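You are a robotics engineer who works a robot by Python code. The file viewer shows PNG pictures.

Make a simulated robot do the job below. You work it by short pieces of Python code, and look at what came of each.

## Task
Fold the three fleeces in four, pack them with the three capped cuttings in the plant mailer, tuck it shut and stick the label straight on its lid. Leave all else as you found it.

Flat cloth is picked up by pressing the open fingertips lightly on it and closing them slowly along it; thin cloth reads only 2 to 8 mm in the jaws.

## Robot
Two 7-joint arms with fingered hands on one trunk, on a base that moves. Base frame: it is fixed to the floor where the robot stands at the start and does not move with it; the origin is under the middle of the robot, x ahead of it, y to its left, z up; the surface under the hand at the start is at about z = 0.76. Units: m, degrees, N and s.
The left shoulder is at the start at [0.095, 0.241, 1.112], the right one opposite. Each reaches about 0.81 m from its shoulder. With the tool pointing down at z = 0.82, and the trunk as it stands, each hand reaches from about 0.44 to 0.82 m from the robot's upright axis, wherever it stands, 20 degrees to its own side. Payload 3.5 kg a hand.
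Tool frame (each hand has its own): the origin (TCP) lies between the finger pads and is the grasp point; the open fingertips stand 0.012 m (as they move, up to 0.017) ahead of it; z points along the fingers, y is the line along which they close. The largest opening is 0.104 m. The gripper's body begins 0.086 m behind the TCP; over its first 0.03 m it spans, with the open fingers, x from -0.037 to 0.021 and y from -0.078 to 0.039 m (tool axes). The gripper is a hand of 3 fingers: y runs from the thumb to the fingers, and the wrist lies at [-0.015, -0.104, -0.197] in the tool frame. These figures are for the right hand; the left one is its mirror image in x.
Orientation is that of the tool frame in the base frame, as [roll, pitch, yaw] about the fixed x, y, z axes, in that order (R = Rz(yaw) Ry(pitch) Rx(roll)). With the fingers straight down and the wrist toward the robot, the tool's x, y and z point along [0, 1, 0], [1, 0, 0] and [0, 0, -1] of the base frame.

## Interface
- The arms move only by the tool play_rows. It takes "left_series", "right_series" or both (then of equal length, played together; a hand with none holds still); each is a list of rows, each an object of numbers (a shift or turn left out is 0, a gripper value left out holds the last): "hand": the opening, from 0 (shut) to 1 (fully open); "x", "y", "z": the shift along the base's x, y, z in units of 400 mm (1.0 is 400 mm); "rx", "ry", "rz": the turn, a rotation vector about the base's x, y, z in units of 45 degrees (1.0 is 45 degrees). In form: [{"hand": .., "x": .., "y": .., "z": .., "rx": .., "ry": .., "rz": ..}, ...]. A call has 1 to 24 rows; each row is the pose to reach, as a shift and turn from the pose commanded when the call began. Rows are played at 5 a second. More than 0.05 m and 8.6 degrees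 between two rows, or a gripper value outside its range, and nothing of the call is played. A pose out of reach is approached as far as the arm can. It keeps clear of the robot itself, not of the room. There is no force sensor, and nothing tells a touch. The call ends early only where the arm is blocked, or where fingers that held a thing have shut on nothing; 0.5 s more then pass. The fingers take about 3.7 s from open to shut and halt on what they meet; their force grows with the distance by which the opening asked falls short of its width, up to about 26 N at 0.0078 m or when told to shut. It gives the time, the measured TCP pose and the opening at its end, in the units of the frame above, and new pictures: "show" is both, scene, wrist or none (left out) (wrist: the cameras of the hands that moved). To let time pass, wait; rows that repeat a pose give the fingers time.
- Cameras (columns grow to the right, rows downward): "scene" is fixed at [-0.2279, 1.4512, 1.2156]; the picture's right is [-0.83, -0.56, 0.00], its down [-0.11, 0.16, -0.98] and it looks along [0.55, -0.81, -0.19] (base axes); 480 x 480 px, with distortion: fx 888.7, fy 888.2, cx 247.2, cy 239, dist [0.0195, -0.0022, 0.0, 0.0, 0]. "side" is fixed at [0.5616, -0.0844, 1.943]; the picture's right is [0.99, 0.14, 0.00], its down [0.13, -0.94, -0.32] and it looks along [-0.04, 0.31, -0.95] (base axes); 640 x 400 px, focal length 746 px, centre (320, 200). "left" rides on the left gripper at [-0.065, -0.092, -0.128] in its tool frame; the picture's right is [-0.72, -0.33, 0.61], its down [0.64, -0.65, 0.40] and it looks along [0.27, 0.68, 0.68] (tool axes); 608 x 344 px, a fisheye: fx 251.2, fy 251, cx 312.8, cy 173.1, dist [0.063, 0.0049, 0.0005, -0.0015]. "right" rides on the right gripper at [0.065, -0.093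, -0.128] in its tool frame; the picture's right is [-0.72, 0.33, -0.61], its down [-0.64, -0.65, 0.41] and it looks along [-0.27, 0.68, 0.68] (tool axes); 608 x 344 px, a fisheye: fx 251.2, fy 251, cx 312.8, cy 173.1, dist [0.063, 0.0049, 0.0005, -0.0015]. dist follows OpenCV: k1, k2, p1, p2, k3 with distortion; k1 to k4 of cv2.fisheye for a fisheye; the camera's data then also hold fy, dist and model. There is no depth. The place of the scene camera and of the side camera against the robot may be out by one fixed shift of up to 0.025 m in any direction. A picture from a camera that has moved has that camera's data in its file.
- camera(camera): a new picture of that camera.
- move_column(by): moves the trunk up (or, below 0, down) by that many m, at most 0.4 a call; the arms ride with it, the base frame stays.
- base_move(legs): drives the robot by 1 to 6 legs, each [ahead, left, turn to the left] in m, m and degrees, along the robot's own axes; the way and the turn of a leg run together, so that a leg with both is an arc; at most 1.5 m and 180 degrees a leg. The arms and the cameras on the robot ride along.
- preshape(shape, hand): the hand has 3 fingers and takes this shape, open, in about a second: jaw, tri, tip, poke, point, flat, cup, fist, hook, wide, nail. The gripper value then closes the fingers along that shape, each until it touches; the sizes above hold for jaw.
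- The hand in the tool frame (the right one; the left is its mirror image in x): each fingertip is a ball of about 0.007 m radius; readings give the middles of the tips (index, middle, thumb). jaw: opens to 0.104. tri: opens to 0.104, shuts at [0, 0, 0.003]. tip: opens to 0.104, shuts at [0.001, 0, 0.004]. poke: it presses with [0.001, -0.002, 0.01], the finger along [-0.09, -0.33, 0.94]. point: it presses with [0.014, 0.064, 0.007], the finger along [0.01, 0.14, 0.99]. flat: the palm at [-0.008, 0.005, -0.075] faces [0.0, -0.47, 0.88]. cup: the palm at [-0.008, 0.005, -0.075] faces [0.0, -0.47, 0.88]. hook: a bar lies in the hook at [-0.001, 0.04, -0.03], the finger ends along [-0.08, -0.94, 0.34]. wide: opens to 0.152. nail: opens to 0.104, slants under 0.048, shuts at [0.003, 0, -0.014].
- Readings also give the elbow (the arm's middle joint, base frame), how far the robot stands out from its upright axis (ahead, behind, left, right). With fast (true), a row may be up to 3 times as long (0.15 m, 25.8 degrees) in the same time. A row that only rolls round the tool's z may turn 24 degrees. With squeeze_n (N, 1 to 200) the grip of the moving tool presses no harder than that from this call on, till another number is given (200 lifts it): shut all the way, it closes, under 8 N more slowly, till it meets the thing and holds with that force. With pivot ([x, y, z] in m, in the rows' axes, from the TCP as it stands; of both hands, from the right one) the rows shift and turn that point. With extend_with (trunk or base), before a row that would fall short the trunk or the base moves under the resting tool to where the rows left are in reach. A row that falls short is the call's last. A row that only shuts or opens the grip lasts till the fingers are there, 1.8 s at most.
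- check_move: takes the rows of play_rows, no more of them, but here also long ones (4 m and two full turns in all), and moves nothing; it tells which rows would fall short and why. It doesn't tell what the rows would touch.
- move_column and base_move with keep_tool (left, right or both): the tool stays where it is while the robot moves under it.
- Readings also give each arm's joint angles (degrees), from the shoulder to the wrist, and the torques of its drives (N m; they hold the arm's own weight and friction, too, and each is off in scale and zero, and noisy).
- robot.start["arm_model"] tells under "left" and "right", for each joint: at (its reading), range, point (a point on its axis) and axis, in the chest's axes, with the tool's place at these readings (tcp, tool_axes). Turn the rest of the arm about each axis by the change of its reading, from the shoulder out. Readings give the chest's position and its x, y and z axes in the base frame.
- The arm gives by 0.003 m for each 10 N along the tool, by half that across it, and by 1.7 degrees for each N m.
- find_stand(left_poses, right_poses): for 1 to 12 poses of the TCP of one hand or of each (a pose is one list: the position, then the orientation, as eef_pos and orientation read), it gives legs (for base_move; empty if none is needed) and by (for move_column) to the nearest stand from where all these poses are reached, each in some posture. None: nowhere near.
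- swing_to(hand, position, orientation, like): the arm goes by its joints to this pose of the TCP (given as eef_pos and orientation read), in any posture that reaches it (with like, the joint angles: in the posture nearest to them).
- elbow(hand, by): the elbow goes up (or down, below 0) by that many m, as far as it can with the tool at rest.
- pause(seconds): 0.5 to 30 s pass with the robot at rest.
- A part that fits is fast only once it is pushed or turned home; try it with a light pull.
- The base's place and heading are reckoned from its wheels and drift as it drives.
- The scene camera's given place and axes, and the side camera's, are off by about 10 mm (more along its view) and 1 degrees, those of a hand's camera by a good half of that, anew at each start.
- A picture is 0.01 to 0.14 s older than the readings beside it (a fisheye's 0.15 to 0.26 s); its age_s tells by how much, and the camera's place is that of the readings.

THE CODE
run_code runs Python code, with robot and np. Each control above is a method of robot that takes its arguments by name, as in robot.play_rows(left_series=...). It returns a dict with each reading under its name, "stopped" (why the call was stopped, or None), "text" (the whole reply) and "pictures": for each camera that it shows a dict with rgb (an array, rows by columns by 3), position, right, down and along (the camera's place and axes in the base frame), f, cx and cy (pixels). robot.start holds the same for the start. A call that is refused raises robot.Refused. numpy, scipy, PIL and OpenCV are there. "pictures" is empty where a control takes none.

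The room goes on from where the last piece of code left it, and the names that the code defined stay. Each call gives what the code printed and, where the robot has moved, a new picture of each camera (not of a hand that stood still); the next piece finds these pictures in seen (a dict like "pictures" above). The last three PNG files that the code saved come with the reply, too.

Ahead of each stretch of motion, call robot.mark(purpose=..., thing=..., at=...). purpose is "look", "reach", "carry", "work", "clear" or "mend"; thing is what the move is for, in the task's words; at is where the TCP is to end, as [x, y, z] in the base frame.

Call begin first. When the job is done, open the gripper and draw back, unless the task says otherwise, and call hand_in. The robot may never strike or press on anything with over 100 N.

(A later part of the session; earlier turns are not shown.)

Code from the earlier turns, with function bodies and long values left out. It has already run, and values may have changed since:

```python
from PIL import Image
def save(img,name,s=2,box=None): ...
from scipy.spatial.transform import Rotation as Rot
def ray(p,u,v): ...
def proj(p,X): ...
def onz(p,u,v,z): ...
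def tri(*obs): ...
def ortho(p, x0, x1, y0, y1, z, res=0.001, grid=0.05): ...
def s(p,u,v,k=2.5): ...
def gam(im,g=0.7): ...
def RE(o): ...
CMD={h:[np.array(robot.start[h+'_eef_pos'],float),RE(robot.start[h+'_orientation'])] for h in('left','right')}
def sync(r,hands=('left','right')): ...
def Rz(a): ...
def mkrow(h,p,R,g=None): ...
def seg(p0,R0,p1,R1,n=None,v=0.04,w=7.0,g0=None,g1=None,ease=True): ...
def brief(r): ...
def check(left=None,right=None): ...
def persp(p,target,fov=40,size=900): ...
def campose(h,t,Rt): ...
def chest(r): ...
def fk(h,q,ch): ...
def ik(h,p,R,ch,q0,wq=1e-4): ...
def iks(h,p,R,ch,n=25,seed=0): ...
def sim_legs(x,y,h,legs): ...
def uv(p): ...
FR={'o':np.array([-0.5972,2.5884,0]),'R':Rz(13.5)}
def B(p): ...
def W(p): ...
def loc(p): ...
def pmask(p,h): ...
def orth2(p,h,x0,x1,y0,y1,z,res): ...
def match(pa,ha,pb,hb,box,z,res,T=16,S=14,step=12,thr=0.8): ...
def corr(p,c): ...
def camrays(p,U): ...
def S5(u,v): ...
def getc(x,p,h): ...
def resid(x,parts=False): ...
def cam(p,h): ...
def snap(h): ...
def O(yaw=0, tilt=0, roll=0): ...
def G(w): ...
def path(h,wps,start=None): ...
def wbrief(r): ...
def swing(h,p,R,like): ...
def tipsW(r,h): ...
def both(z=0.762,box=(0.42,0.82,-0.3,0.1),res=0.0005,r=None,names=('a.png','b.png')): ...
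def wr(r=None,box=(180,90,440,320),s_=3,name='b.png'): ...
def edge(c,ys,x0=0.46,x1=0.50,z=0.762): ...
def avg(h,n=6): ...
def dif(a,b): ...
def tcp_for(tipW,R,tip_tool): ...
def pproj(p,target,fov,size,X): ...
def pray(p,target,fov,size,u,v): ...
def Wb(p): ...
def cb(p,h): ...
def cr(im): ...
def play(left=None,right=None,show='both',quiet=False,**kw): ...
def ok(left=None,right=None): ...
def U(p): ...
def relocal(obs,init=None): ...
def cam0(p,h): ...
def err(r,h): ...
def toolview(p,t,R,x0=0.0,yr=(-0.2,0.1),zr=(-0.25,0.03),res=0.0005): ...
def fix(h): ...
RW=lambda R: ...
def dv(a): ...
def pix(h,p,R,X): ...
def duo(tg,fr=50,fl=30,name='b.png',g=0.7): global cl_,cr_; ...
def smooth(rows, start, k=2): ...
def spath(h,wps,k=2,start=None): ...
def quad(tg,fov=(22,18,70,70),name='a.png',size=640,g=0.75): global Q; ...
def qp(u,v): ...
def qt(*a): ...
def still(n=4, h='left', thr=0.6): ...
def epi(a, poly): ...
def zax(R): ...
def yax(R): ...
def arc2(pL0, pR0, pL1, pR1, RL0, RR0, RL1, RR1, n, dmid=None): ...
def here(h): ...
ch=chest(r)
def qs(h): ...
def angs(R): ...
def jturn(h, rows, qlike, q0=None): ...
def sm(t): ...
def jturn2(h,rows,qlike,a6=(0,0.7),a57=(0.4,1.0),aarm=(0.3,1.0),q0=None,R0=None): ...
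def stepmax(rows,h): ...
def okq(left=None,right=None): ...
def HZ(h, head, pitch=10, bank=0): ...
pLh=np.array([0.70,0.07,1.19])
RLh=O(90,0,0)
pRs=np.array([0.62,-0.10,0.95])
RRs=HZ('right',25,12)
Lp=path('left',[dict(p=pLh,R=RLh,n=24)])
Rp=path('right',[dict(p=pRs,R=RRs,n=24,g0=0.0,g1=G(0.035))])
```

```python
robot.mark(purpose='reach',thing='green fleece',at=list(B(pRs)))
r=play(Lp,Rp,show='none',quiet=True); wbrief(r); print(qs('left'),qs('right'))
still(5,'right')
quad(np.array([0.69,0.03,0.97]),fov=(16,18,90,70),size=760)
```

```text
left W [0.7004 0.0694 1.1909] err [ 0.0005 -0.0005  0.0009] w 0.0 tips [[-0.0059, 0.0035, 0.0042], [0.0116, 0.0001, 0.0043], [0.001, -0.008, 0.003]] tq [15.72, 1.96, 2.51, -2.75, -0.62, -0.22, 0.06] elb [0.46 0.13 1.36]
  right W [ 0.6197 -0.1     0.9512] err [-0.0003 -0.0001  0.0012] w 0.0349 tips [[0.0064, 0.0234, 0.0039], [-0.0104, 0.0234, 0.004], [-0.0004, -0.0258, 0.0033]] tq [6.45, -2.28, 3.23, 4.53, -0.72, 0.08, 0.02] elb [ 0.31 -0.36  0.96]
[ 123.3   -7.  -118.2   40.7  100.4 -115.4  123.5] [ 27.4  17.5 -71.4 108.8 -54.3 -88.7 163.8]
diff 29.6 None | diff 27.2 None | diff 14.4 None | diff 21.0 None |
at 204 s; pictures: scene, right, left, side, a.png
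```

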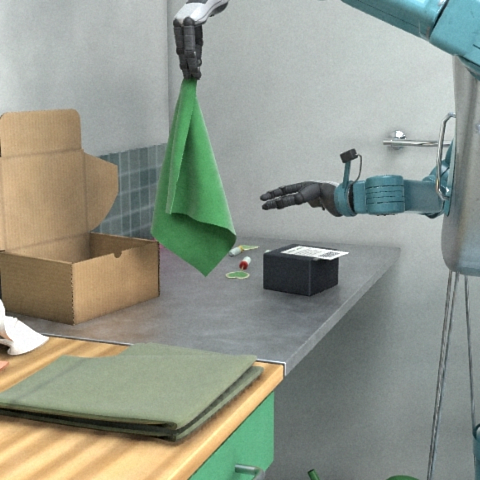

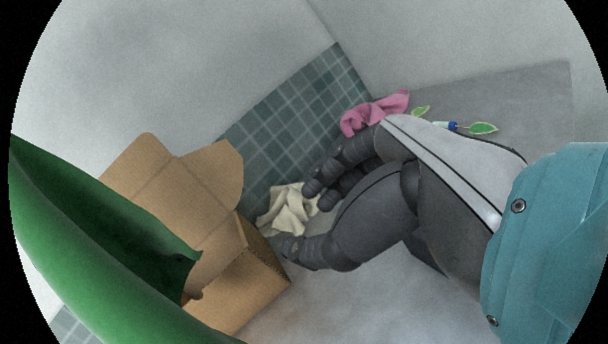

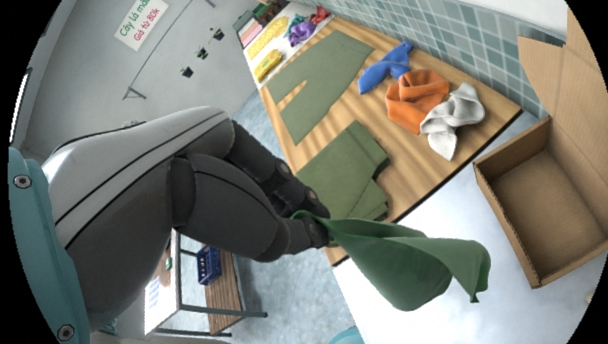

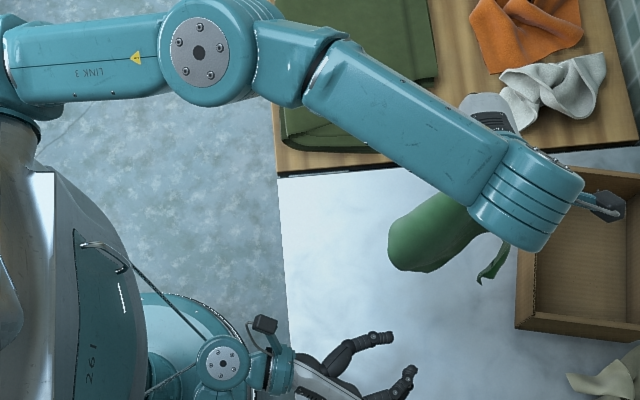

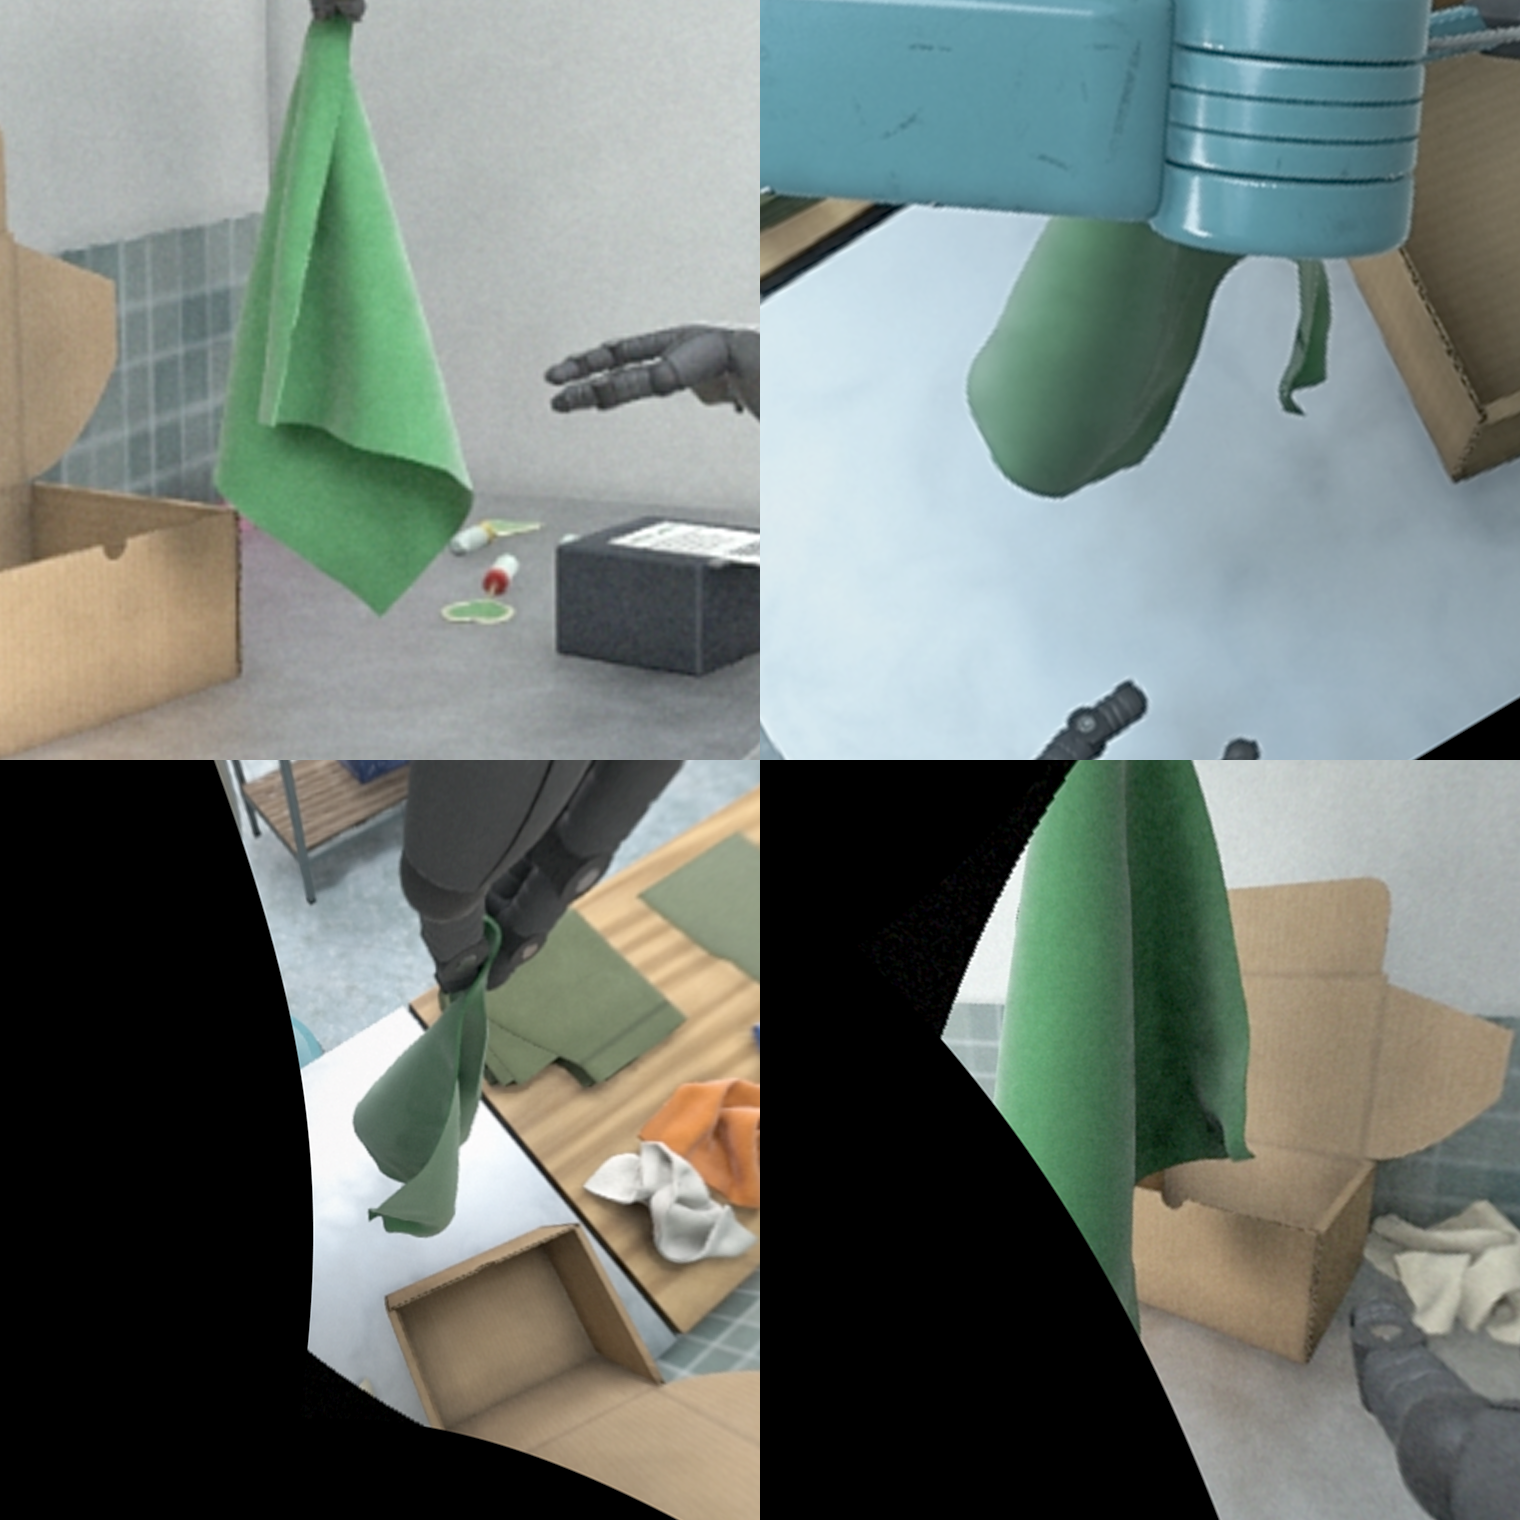

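```python
A_=qt((1305,413),(368,1212),(1253,1157)); print(A_)
still(3,'right')
quad(A_[0]+[0,0.01,0.015],fov=(8,7,28,36),size=760,g=0.6)
```

```text
(array([ 0.7395, -0.0168,  0.9514]), [0.0034, 0.0022, 0.0021])
diff 7.9 None | diff 10.1 None |
at 204 s; pictures: a.png
```

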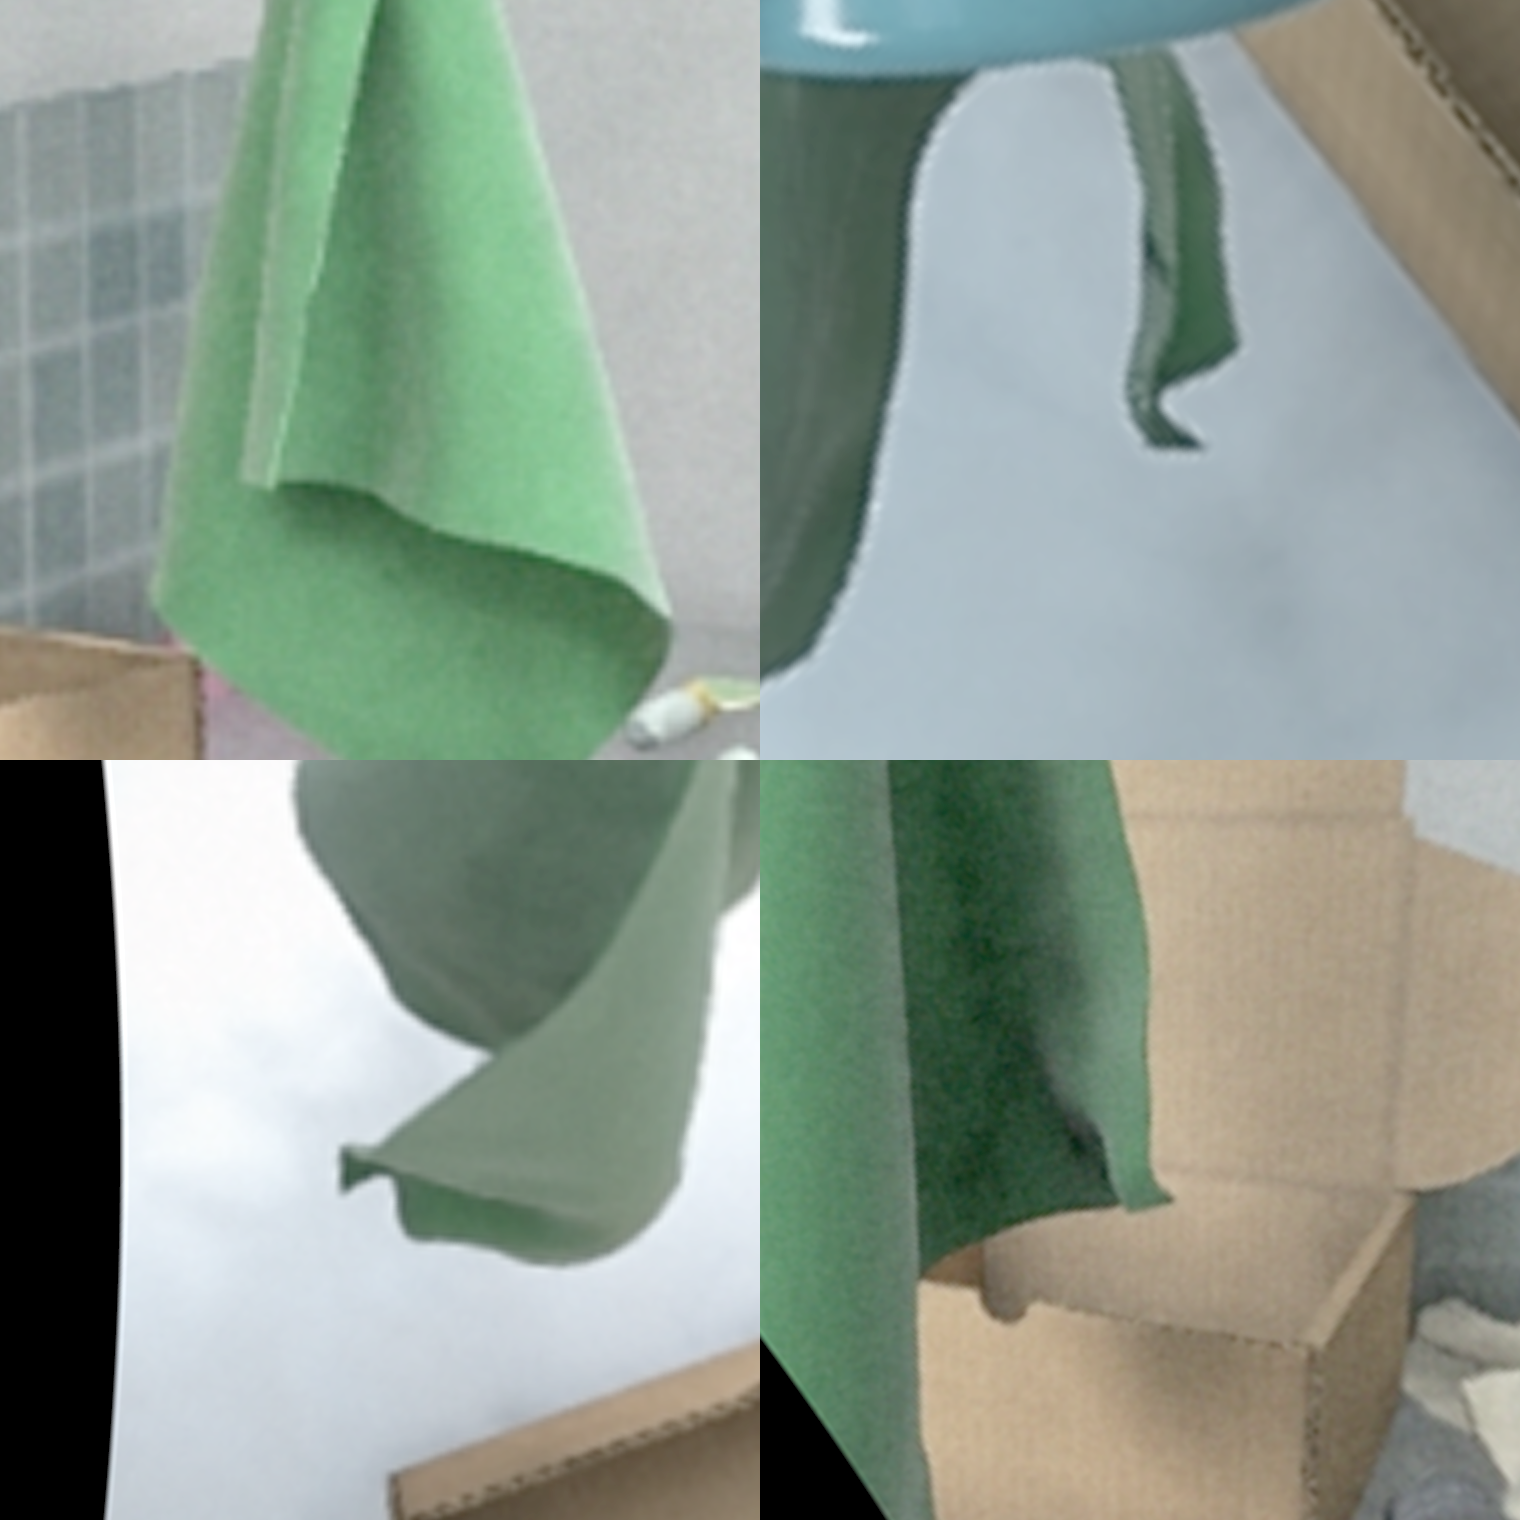

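```python
print(qt((1205,447),(343,1190),(1172,1198)))
print(qt((1238,347),(410,1238)))
print(qt((1132,405),(352,1152),(1150,1150)))
print(qt((1160,55),(640,1240)))
def qz(px,z):
    o,d=qp(*px)[:2]; return o+d*(z-o[2])/d[2]
try:
    for px,z in (((1165,320),0.963),((1180,200),0.955),((1160,60),0.95)): print(np.round(qz(px,z),4))
except Exception as e: print(e, qp(1165,320))
```

```text
(array([ 0.7427, -0.0179,  0.9502]), [0.0016, 0.0023, 0.0034])
(array([ 0.7612, -0.0112,  0.942 ]), [0.0013, 0.0013])
(array([ 0.737 , -0.0107,  0.9646]), [0.0025, 0.0032, 0.0008])
(array([0.7928, 0.0365, 0.9335]), [0.0005, 0.0005])
2 ({'position': array([ 0.5165, -0.2106,  1.937 ]), 'right': array([ 0.9952, -0.097 , -0.0111]), 'down': array([-0.0955, -0.9426, -0.3201]), 'along': array([ 0.0206,  0.3196, -0.9473]), 'f': 746.4, 'cx': 320.0, 'cy': 200.0, 'age_s': 0.018, 'rgb': array([[[134, 160, 173],
        [122, 149, 161],
        [116, 143, 154],
        ...,
        [ 80, 103, 104],
        [ 86, 110, 110],
        [ 90, 113, 114]],

       [[121, 148, 160],
        [115, 142, 153],
        [113, 140, 150],
        ...,
        [ 85, 108, 109],
        [ 90, 114, 115],
        [ 95, 119, 120]],

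       [[116, 144, 155],
        [112, 140, 150],
        [111, 139, 148],
        ...,
        [ 89, 112, 113],
        [ 94, 117, 119],
        [101, 124, 125]],

       ...,

       [[ 65,  74,  76],
        [ 66,  76,  78],
        [ 67,  76,  78],
        ...,
        [ 62,  67,  59],
        [ 64,  69,  61],
        [ 65,  70,  61]],

       [[ 67,  77,  78],
        [ 68,  76,  79],
        [ 67,  77,  79],
        ...,
        [ 60,  66,  57],
        [ 61,  66,  58],
        [ 65,  70,  62]],

       [[ 69,  78,  80],
        [ 68,  77,  80],
        [ 68,  76,  79],
        ...,
        [ 59,  65,  57],
        [ 59,  66,  57],
        [ 63,  68,  60]]], shape=(400, 640, 3), dtype=uint8)}, np.float64(487.93463972122595), np.float64(269.8255484554002))
at 204 s; pictures: none, as the robot has not moved
```

```python
def qz(px,z):
    c,u,v=qp(*px); return onz(c,u,v,z)
Pg=np.array([0.752,-0.001,0.961]); Rg=HZ('right',48,10)
pre=Pg-0.05*zax(Rg)
Rp=spath('right',[dict(p=pre,R=Rg,n=6),dict(p=Pg,R=Rg,n=5)],k=1)
if ok(None,Rp):
    robot.mark(purpose='reach',thing='green fleece',at=list(B(Pg)))
    r=play(None,Rp,show='none',quiet=True); wbrief(r); print(qs('right'))
    quad(Pg,fov=(8,9,30,40),size=700,g=0.6)
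```

```text
left W [0.7006 0.0699 1.1906] err [0.0006 0.     0.0006] w 0.0 tips [[-0.0059, 0.0035, 0.0042], [0.0116, 0.0001, 0.0043], [0.001, -0.008, 0.003]] tq [16.14, 1.95, 2.38, -3.05, -0.54, -0.24, 0.05] elb [0.46 0.13 1.36]
  right W [ 0.7517 -0.0002  0.962 ] err [-0.0005  0.0007  0.001 ] w 0.0349 tips [[0.0064, 0.0234, 0.0039], [-0.0104, 0.0234, 0.004], [-0.0004, -0.0258, 0.0033]] tq [10.4, -3.35, 2.76, 5.44, -0.4, 0.08, -0.03] elb [ 0.36 -0.29  0.98]
[ 35.4   4.3 -53.   81.  -45.6 -43.  156. ]
at 207 s; pictures: scene, right, side, a.png
```

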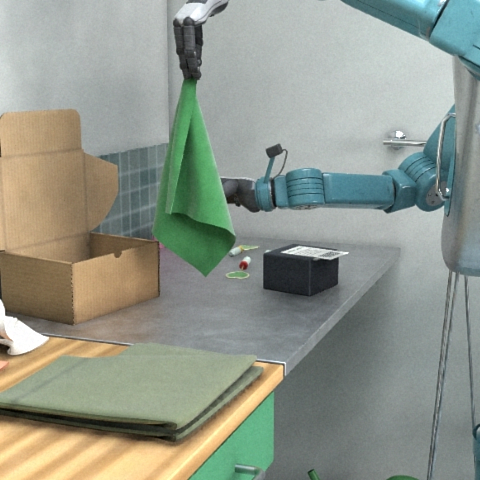

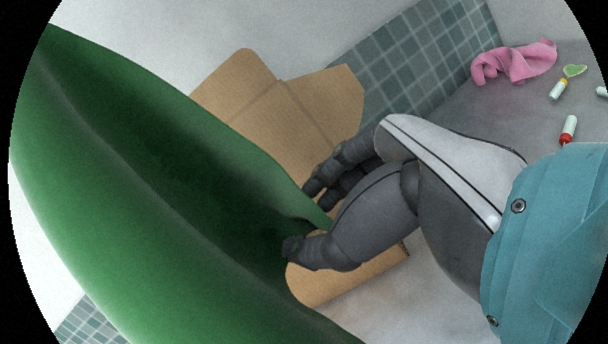

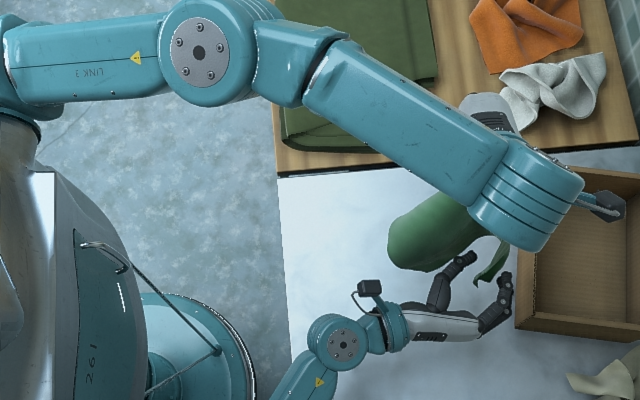

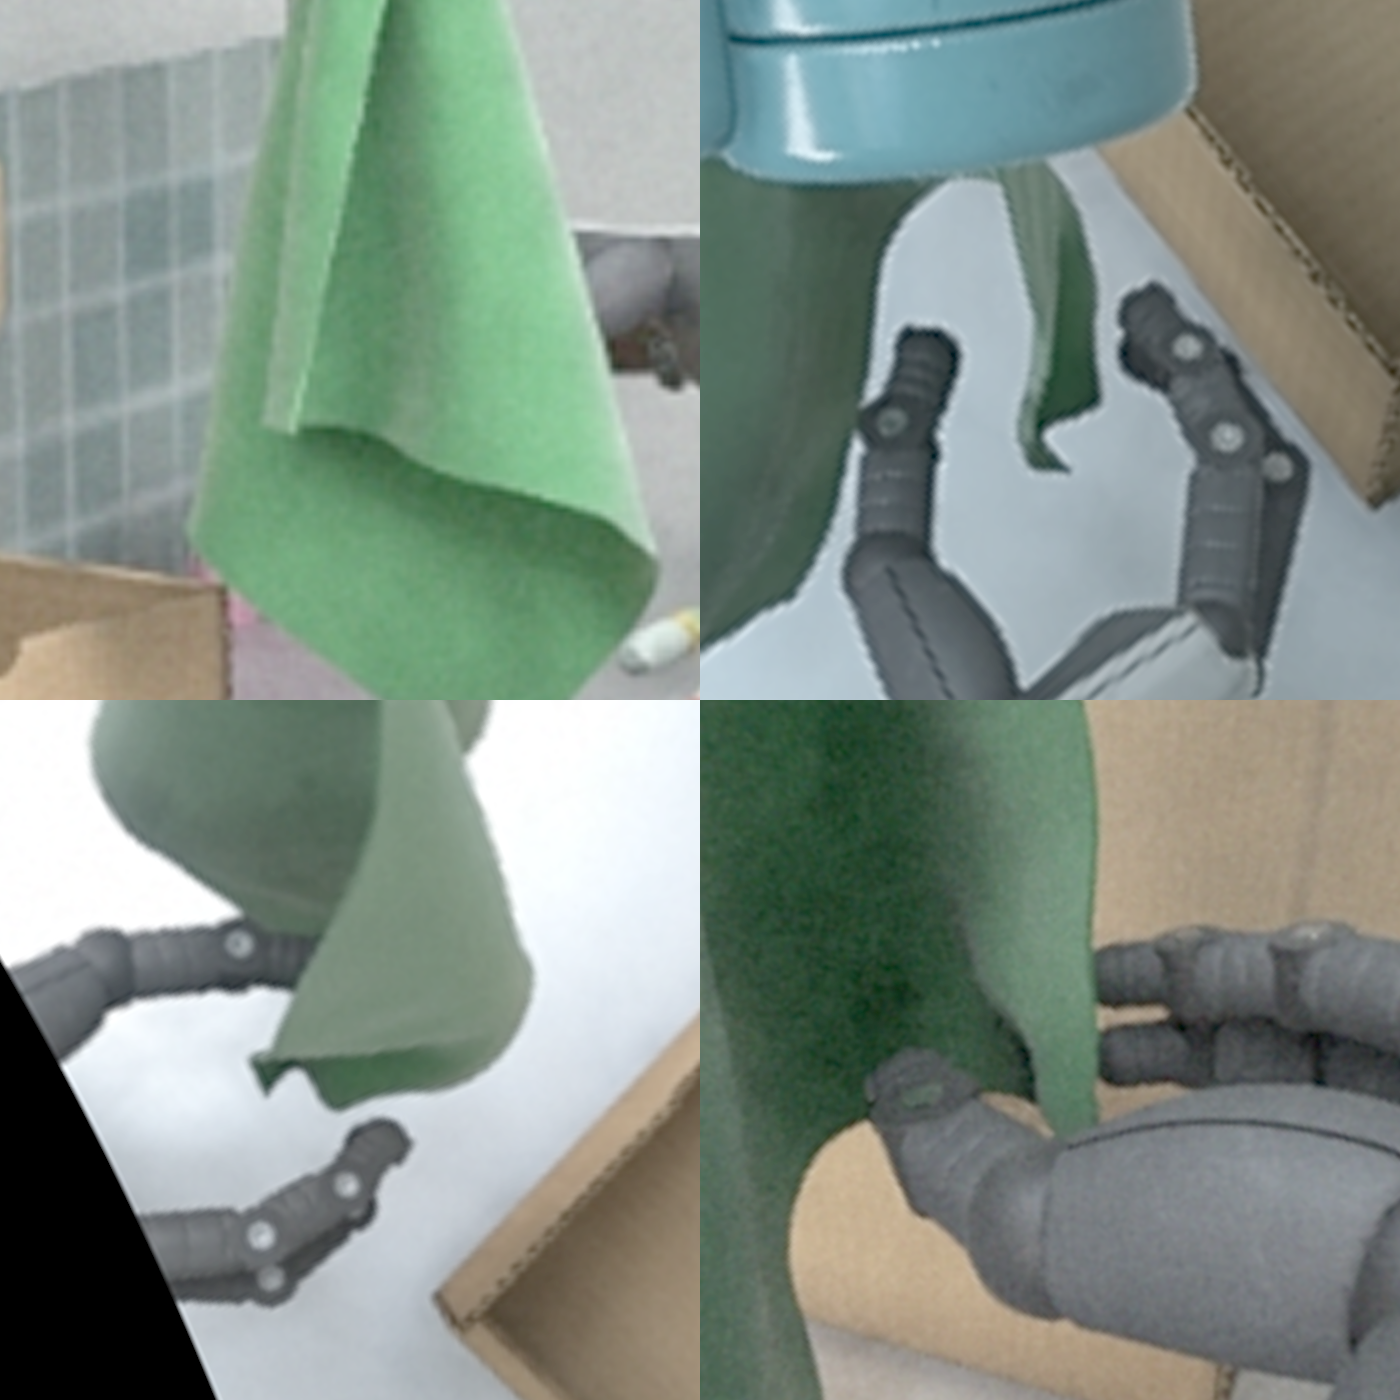

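```python
r=play(None,[(CMD['right'][0],CMD['right'][1],0.0)]*2,show='none',quiet=True,squeeze_n=12); wbrief(r)
quad(Pg,fov=(8,9,30,40),size=600,g=0.6,name='b.png')
pL1=np.array([0.645,0.182,1.07]); pR1=np.array([0.645,-0.053,1.07])
Lp,Rp=arc2(here('left'),here('right'),pL1,pR1,CMD['left'][1],CMD['right'][1],O(0,15),O(0,15),22,dmid=0.23)
print(stepmax(Lp,'left'),stepmax(Rp,'right'),okq(Lp,Rp))
```

```text
left W [0.7006 0.0698 1.1906] err [ 0.0006 -0.0001  0.0006] w 0.0 tips [[-0.0059, 0.0035, 0.0042], [0.0116, 0.0001, 0.0043], [0.001, -0.008, 0.003]] tq [16.24, 1.69, 2.3, -2.98, -0.54, -0.24, 0.06] elb [0.46 0.13 1.36]
  right W [ 0.7516 -0.0007  0.962 ] err [-0.0005  0.0002  0.001 ] w 0.0 tips [[0.0025, 0.0036, 0.0044], [-0.0126, 0.0038, 0.0043], [-0.003, -0.0072, 0.0044]] tq [9.86, -3.95, 2.95, 5.26, -0.45, 0.17, -0.04] elb [ 0.36 -0.29  0.98]
(5.2, np.float64(0.01)) (4.8, np.float64(0.009)) (True, '')
at 212 s; pictures: scene, right, side, b.png
```

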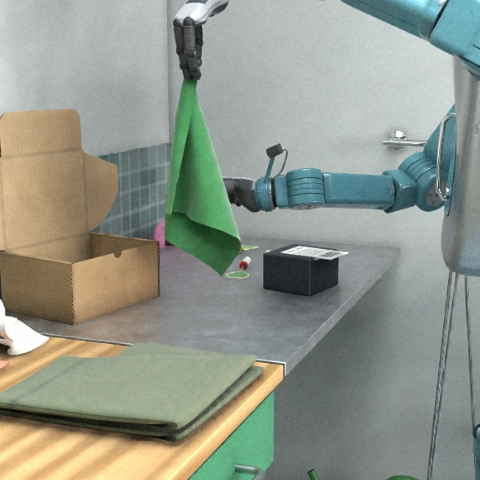

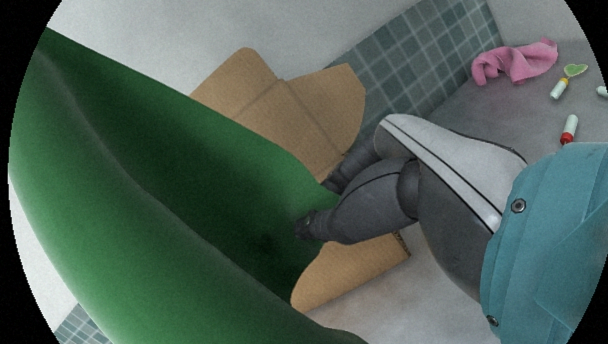

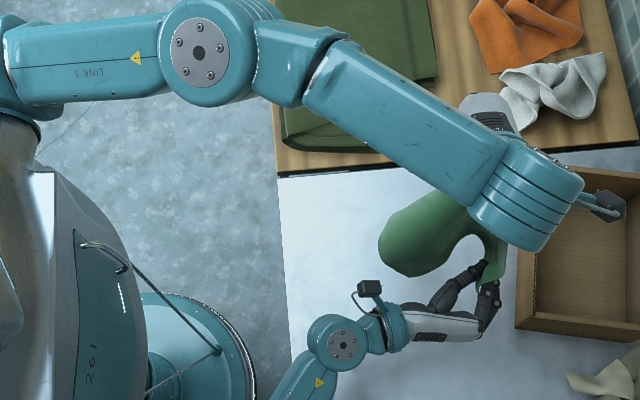

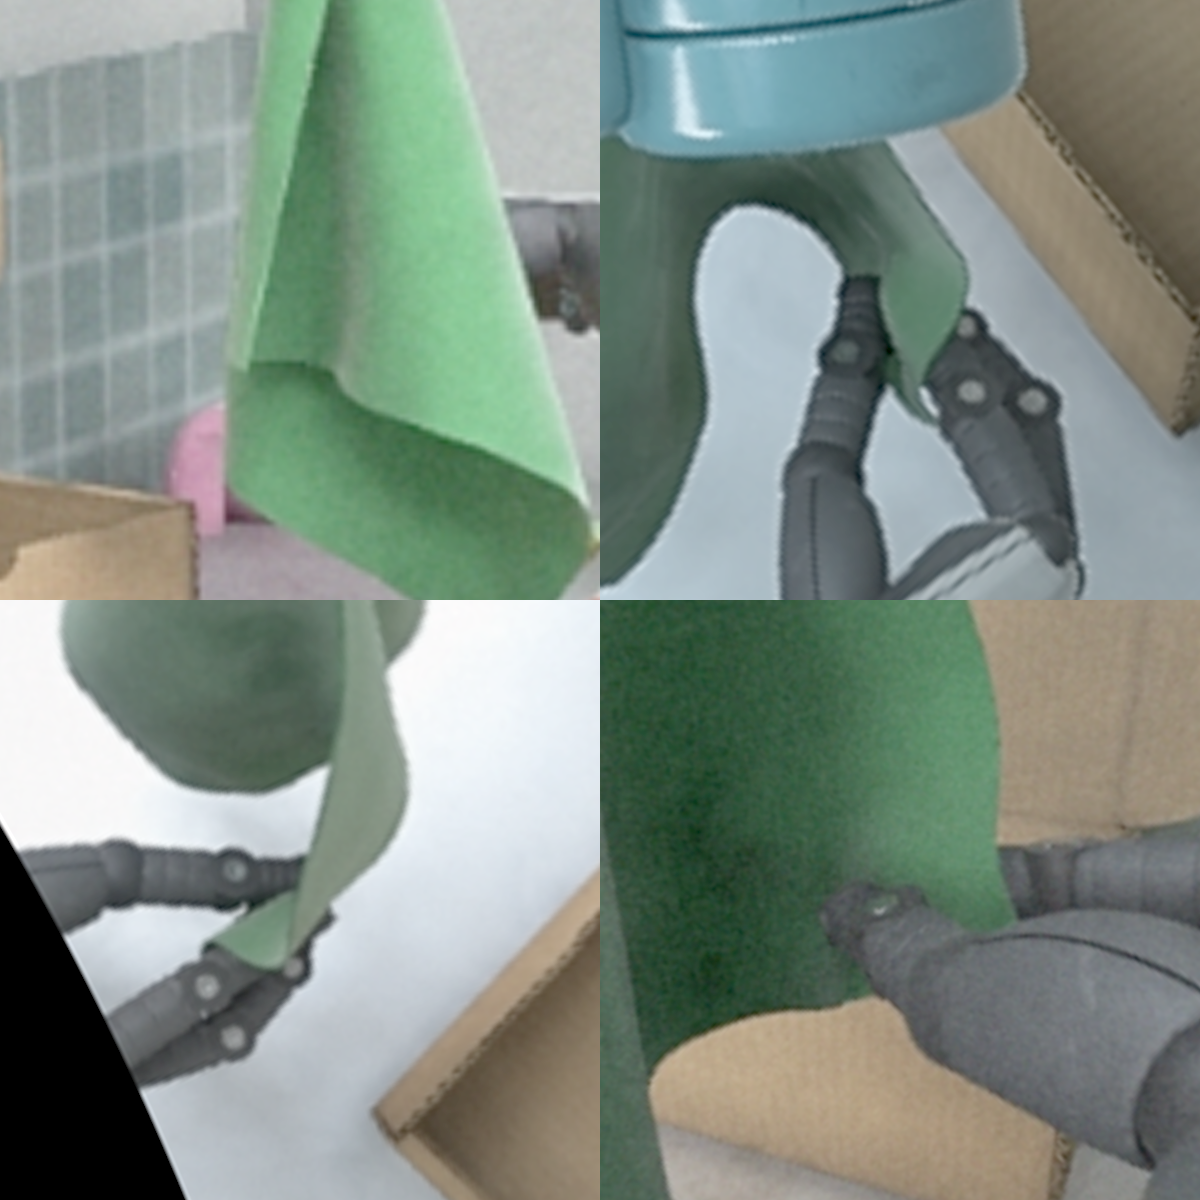

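```python
robot.mark(purpose='work',thing='green fleece',at=list(B(pR1)))
r=play(Lp,Rp,show='none',quiet=True); wbrief(r); print(qs('left'),qs('right'))
still(3)
quad(np.array([0.645,0.065,0.93]),fov=(18,24,100,100),size=700)
```

```text
left W [0.6451 0.1819 1.0706] err [ 0.0001 -0.      0.0006] w 0.0 tips [[-0.0062, 0.0022, 0.0044], [0.0112, 0.0009, 0.0044], [0.0021, -0.0079, 0.0023]] tq [11.38, -2.33, 5.27, -1.09, -0.64, 0.11, 0.06] elb [0.36 0.43 1.31]
  right W [ 0.6453 -0.0532  1.0708] err [ 0.0003 -0.0002  0.0008] w 0.0 tips [[0.0025, 0.0036, 0.0044], [-0.0126, 0.0038, 0.0043], [-0.003, -0.0072, 0.0044]] tq [11.64, -1.14, 5.77, 2.11, -0.52, 0.21, 0.05] elb [ 0.48 -0.33  1.14]
[ 123.4   57.4 -122.4  129.2   40.9  -61.8   88.6] [  74.7   13.   -68.6  112.1   21.2 -105.4   73.6]
diff 29.7 None | diff 54.0 None |
at 218 s; pictures: scene, right, left, side, a.png
```

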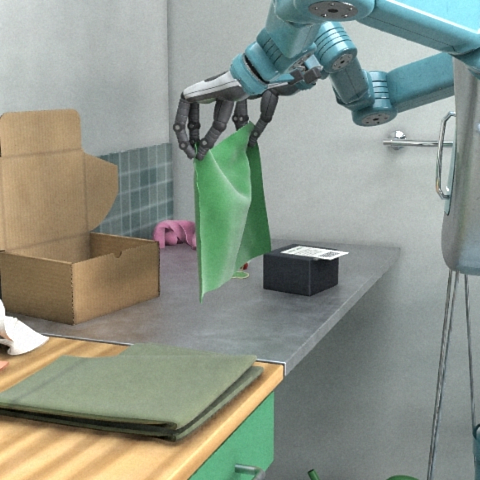

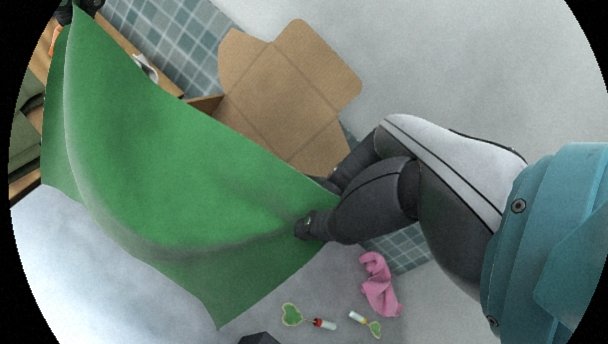

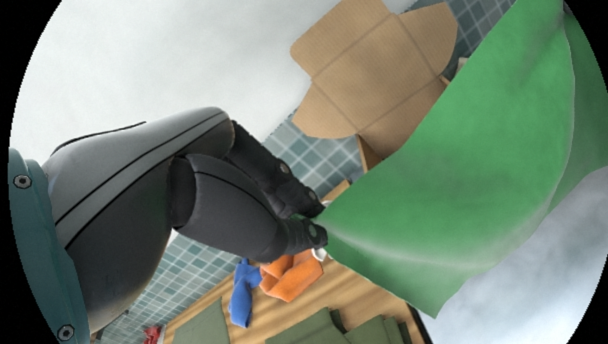

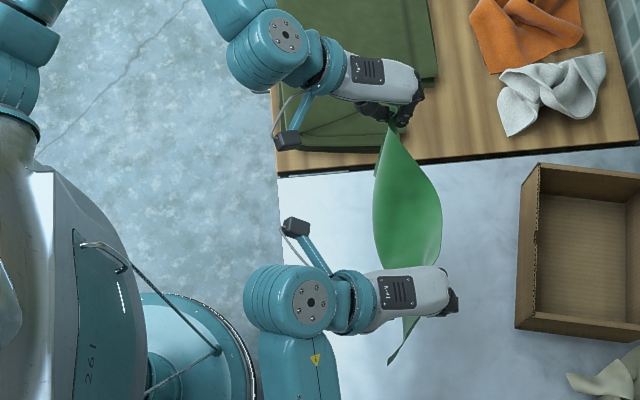

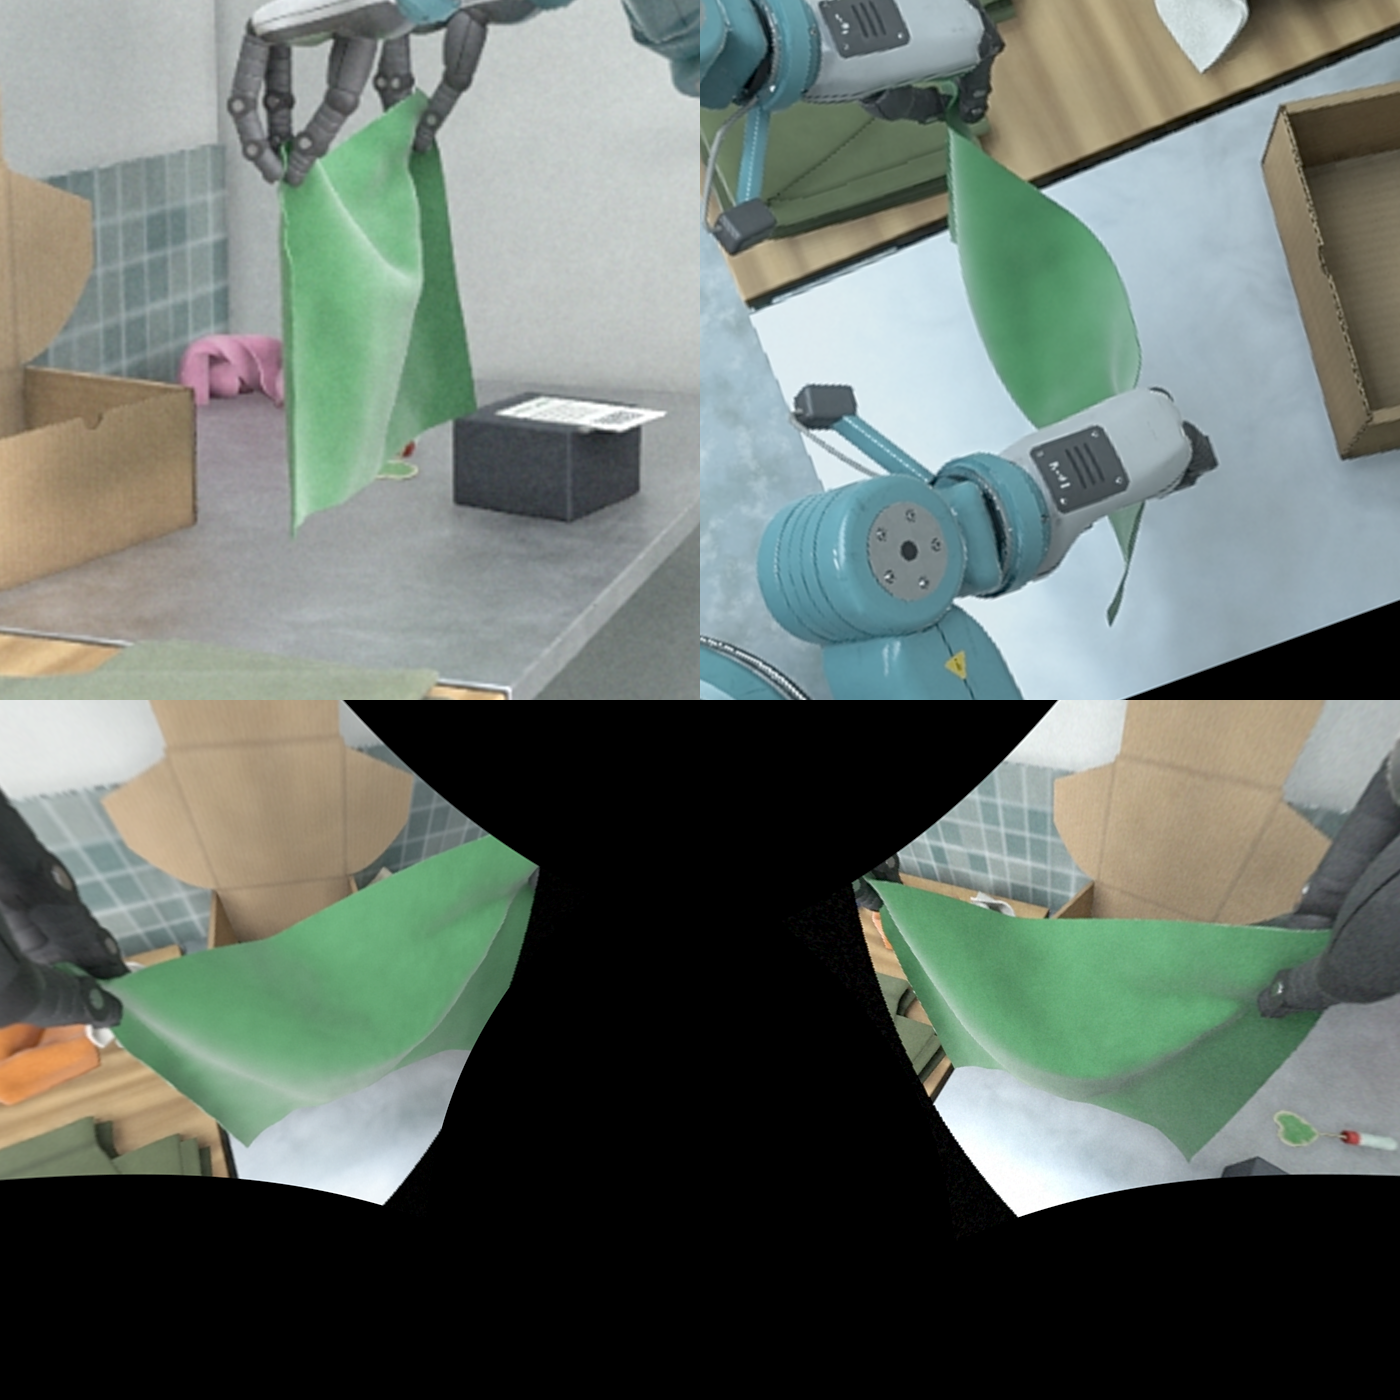

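```python
print(qt((293,540),(248,1147)))
print(qt((475,412),(1110,625),(1190,1163)))
print('top hem mid',qt((270,938),(1075,215)))
print('top right corner', qt((416,92),(490,835)))
still(4)
cs=fix('scene');cd=fix('side');cl=snap('left');cr=snap('right')
ims=[gam(persp(cs,[0.645,0.07,1.06],7,700),.7),gam(persp(cd,[0.645,0.1,1.06],16,700),.7),gam(persp(cl,[0.645,0.17,1.07],40,700),.6),gam(persp(cr,[0.645,-0.04,1.07],40,700),.6)]
Image.fromarray(np.concatenate([np.concatenate(ims[:2],1),np.concatenate(ims[2:],1)],0)).save('a.png')
```

```text
(array([0.6303, 0.1959, 0.8288]), [0.0018, 0.0018])
(array([ 0.6104, -0.103 ,  0.8558]), [0.0014, 0.0011, 0.0013])
top hem mid (array([0.6791, 0.1029, 1.0416]), [0.0005, 0.0005])
top right corner (array([0.6161, 0.0182, 1.1064]), [0.0026, 0.0026])
diff 6.7 None | diff 8.7 None | diff 7.7 None |
at 218 s; pictures: a.png
```

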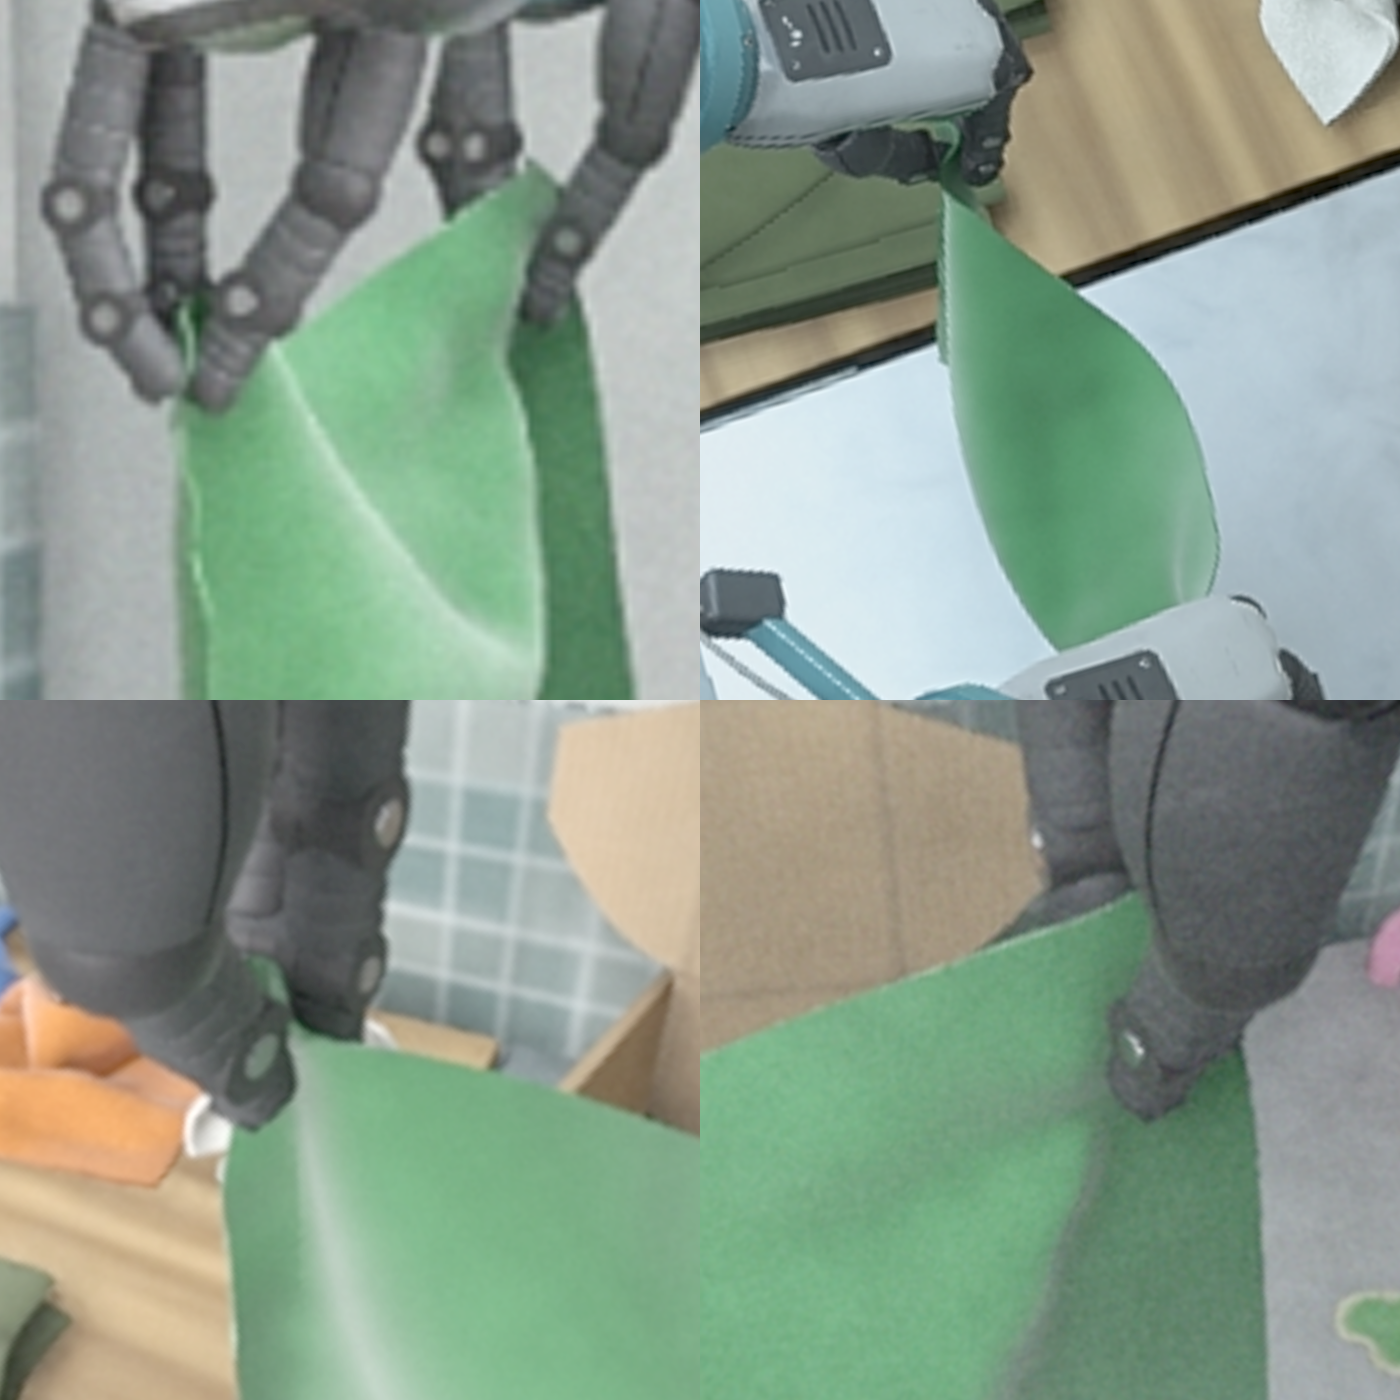

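```python
u0=0.655; vL,vR=0.193,-0.063; hL,hR=0.241,0.216
Lp=spath('left',[dict(p=(u0,vL,0.76+hL+0.012),R=O(0,18),n=5),dict(p=(u0+0.02,vL,0.76+hL-0.012),R=O(0,18),n=3),dict(p=(u0+0.12,vL,0.76+hL-0.11),R=O(0,22),n=10)],k=1)
Rp=spath('right',[dict(p=(u0,vR,0.76+hR+0.012),R=O(0,18),n=5),dict(p=(u0+0.02,vR,0.76+hR-0.012),R=O(0,18),n=3),dict(p=(u0+0.12,vR,0.76+hR-0.11),R=O(0,22),n=10)],k=1)
if ok(Lp,Rp):
    robot.mark(purpose='work',thing='green fleece',at=list(Rp[-1][0]))
    r=play(Lp,Rp,show='none',quiet=True); wbrief(r); print(qs('left'),qs('right'))
    still(3)
    quad(np.array([0.71,0.055,0.79]),fov=(16,20,100,100),size=700)
```

```text
left W [0.775  0.1928 0.8921] err [ 0.0001 -0.0002  0.0011] w 0.0 tips [[-0.0062, 0.0022, 0.0044], [0.0112, 0.0009, 0.0044], [0.0021, -0.0079, 0.0023]] tq [14.53, 0.68, 5.41, 0.08, -0.61, -0.26, 0.1] elb [0.43 0.37 1.19]
  right W [ 0.7746 -0.0634  0.8667] err [-0.0003 -0.0004  0.0007] w 0.0 tips [[0.0025, 0.0036, 0.0044], [-0.0126, 0.0038, 0.0043], [-0.003, -0.0072, 0.0044]] tq [12.62, -1.51, 5.19, 2.98, -0.61, -0.03, 0.15] elb [ 0.45 -0.31  1.07]
[  89.4   40.1 -119.2   88.1    5.8  -42.2  107.4] [ 63.2   8.6 -82.6  68.8  -0.4 -60.2  82.8]
diff 24.4 None | diff 33.0 None |
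at 223 s; pictures: scene, right, left, side, a.png
```

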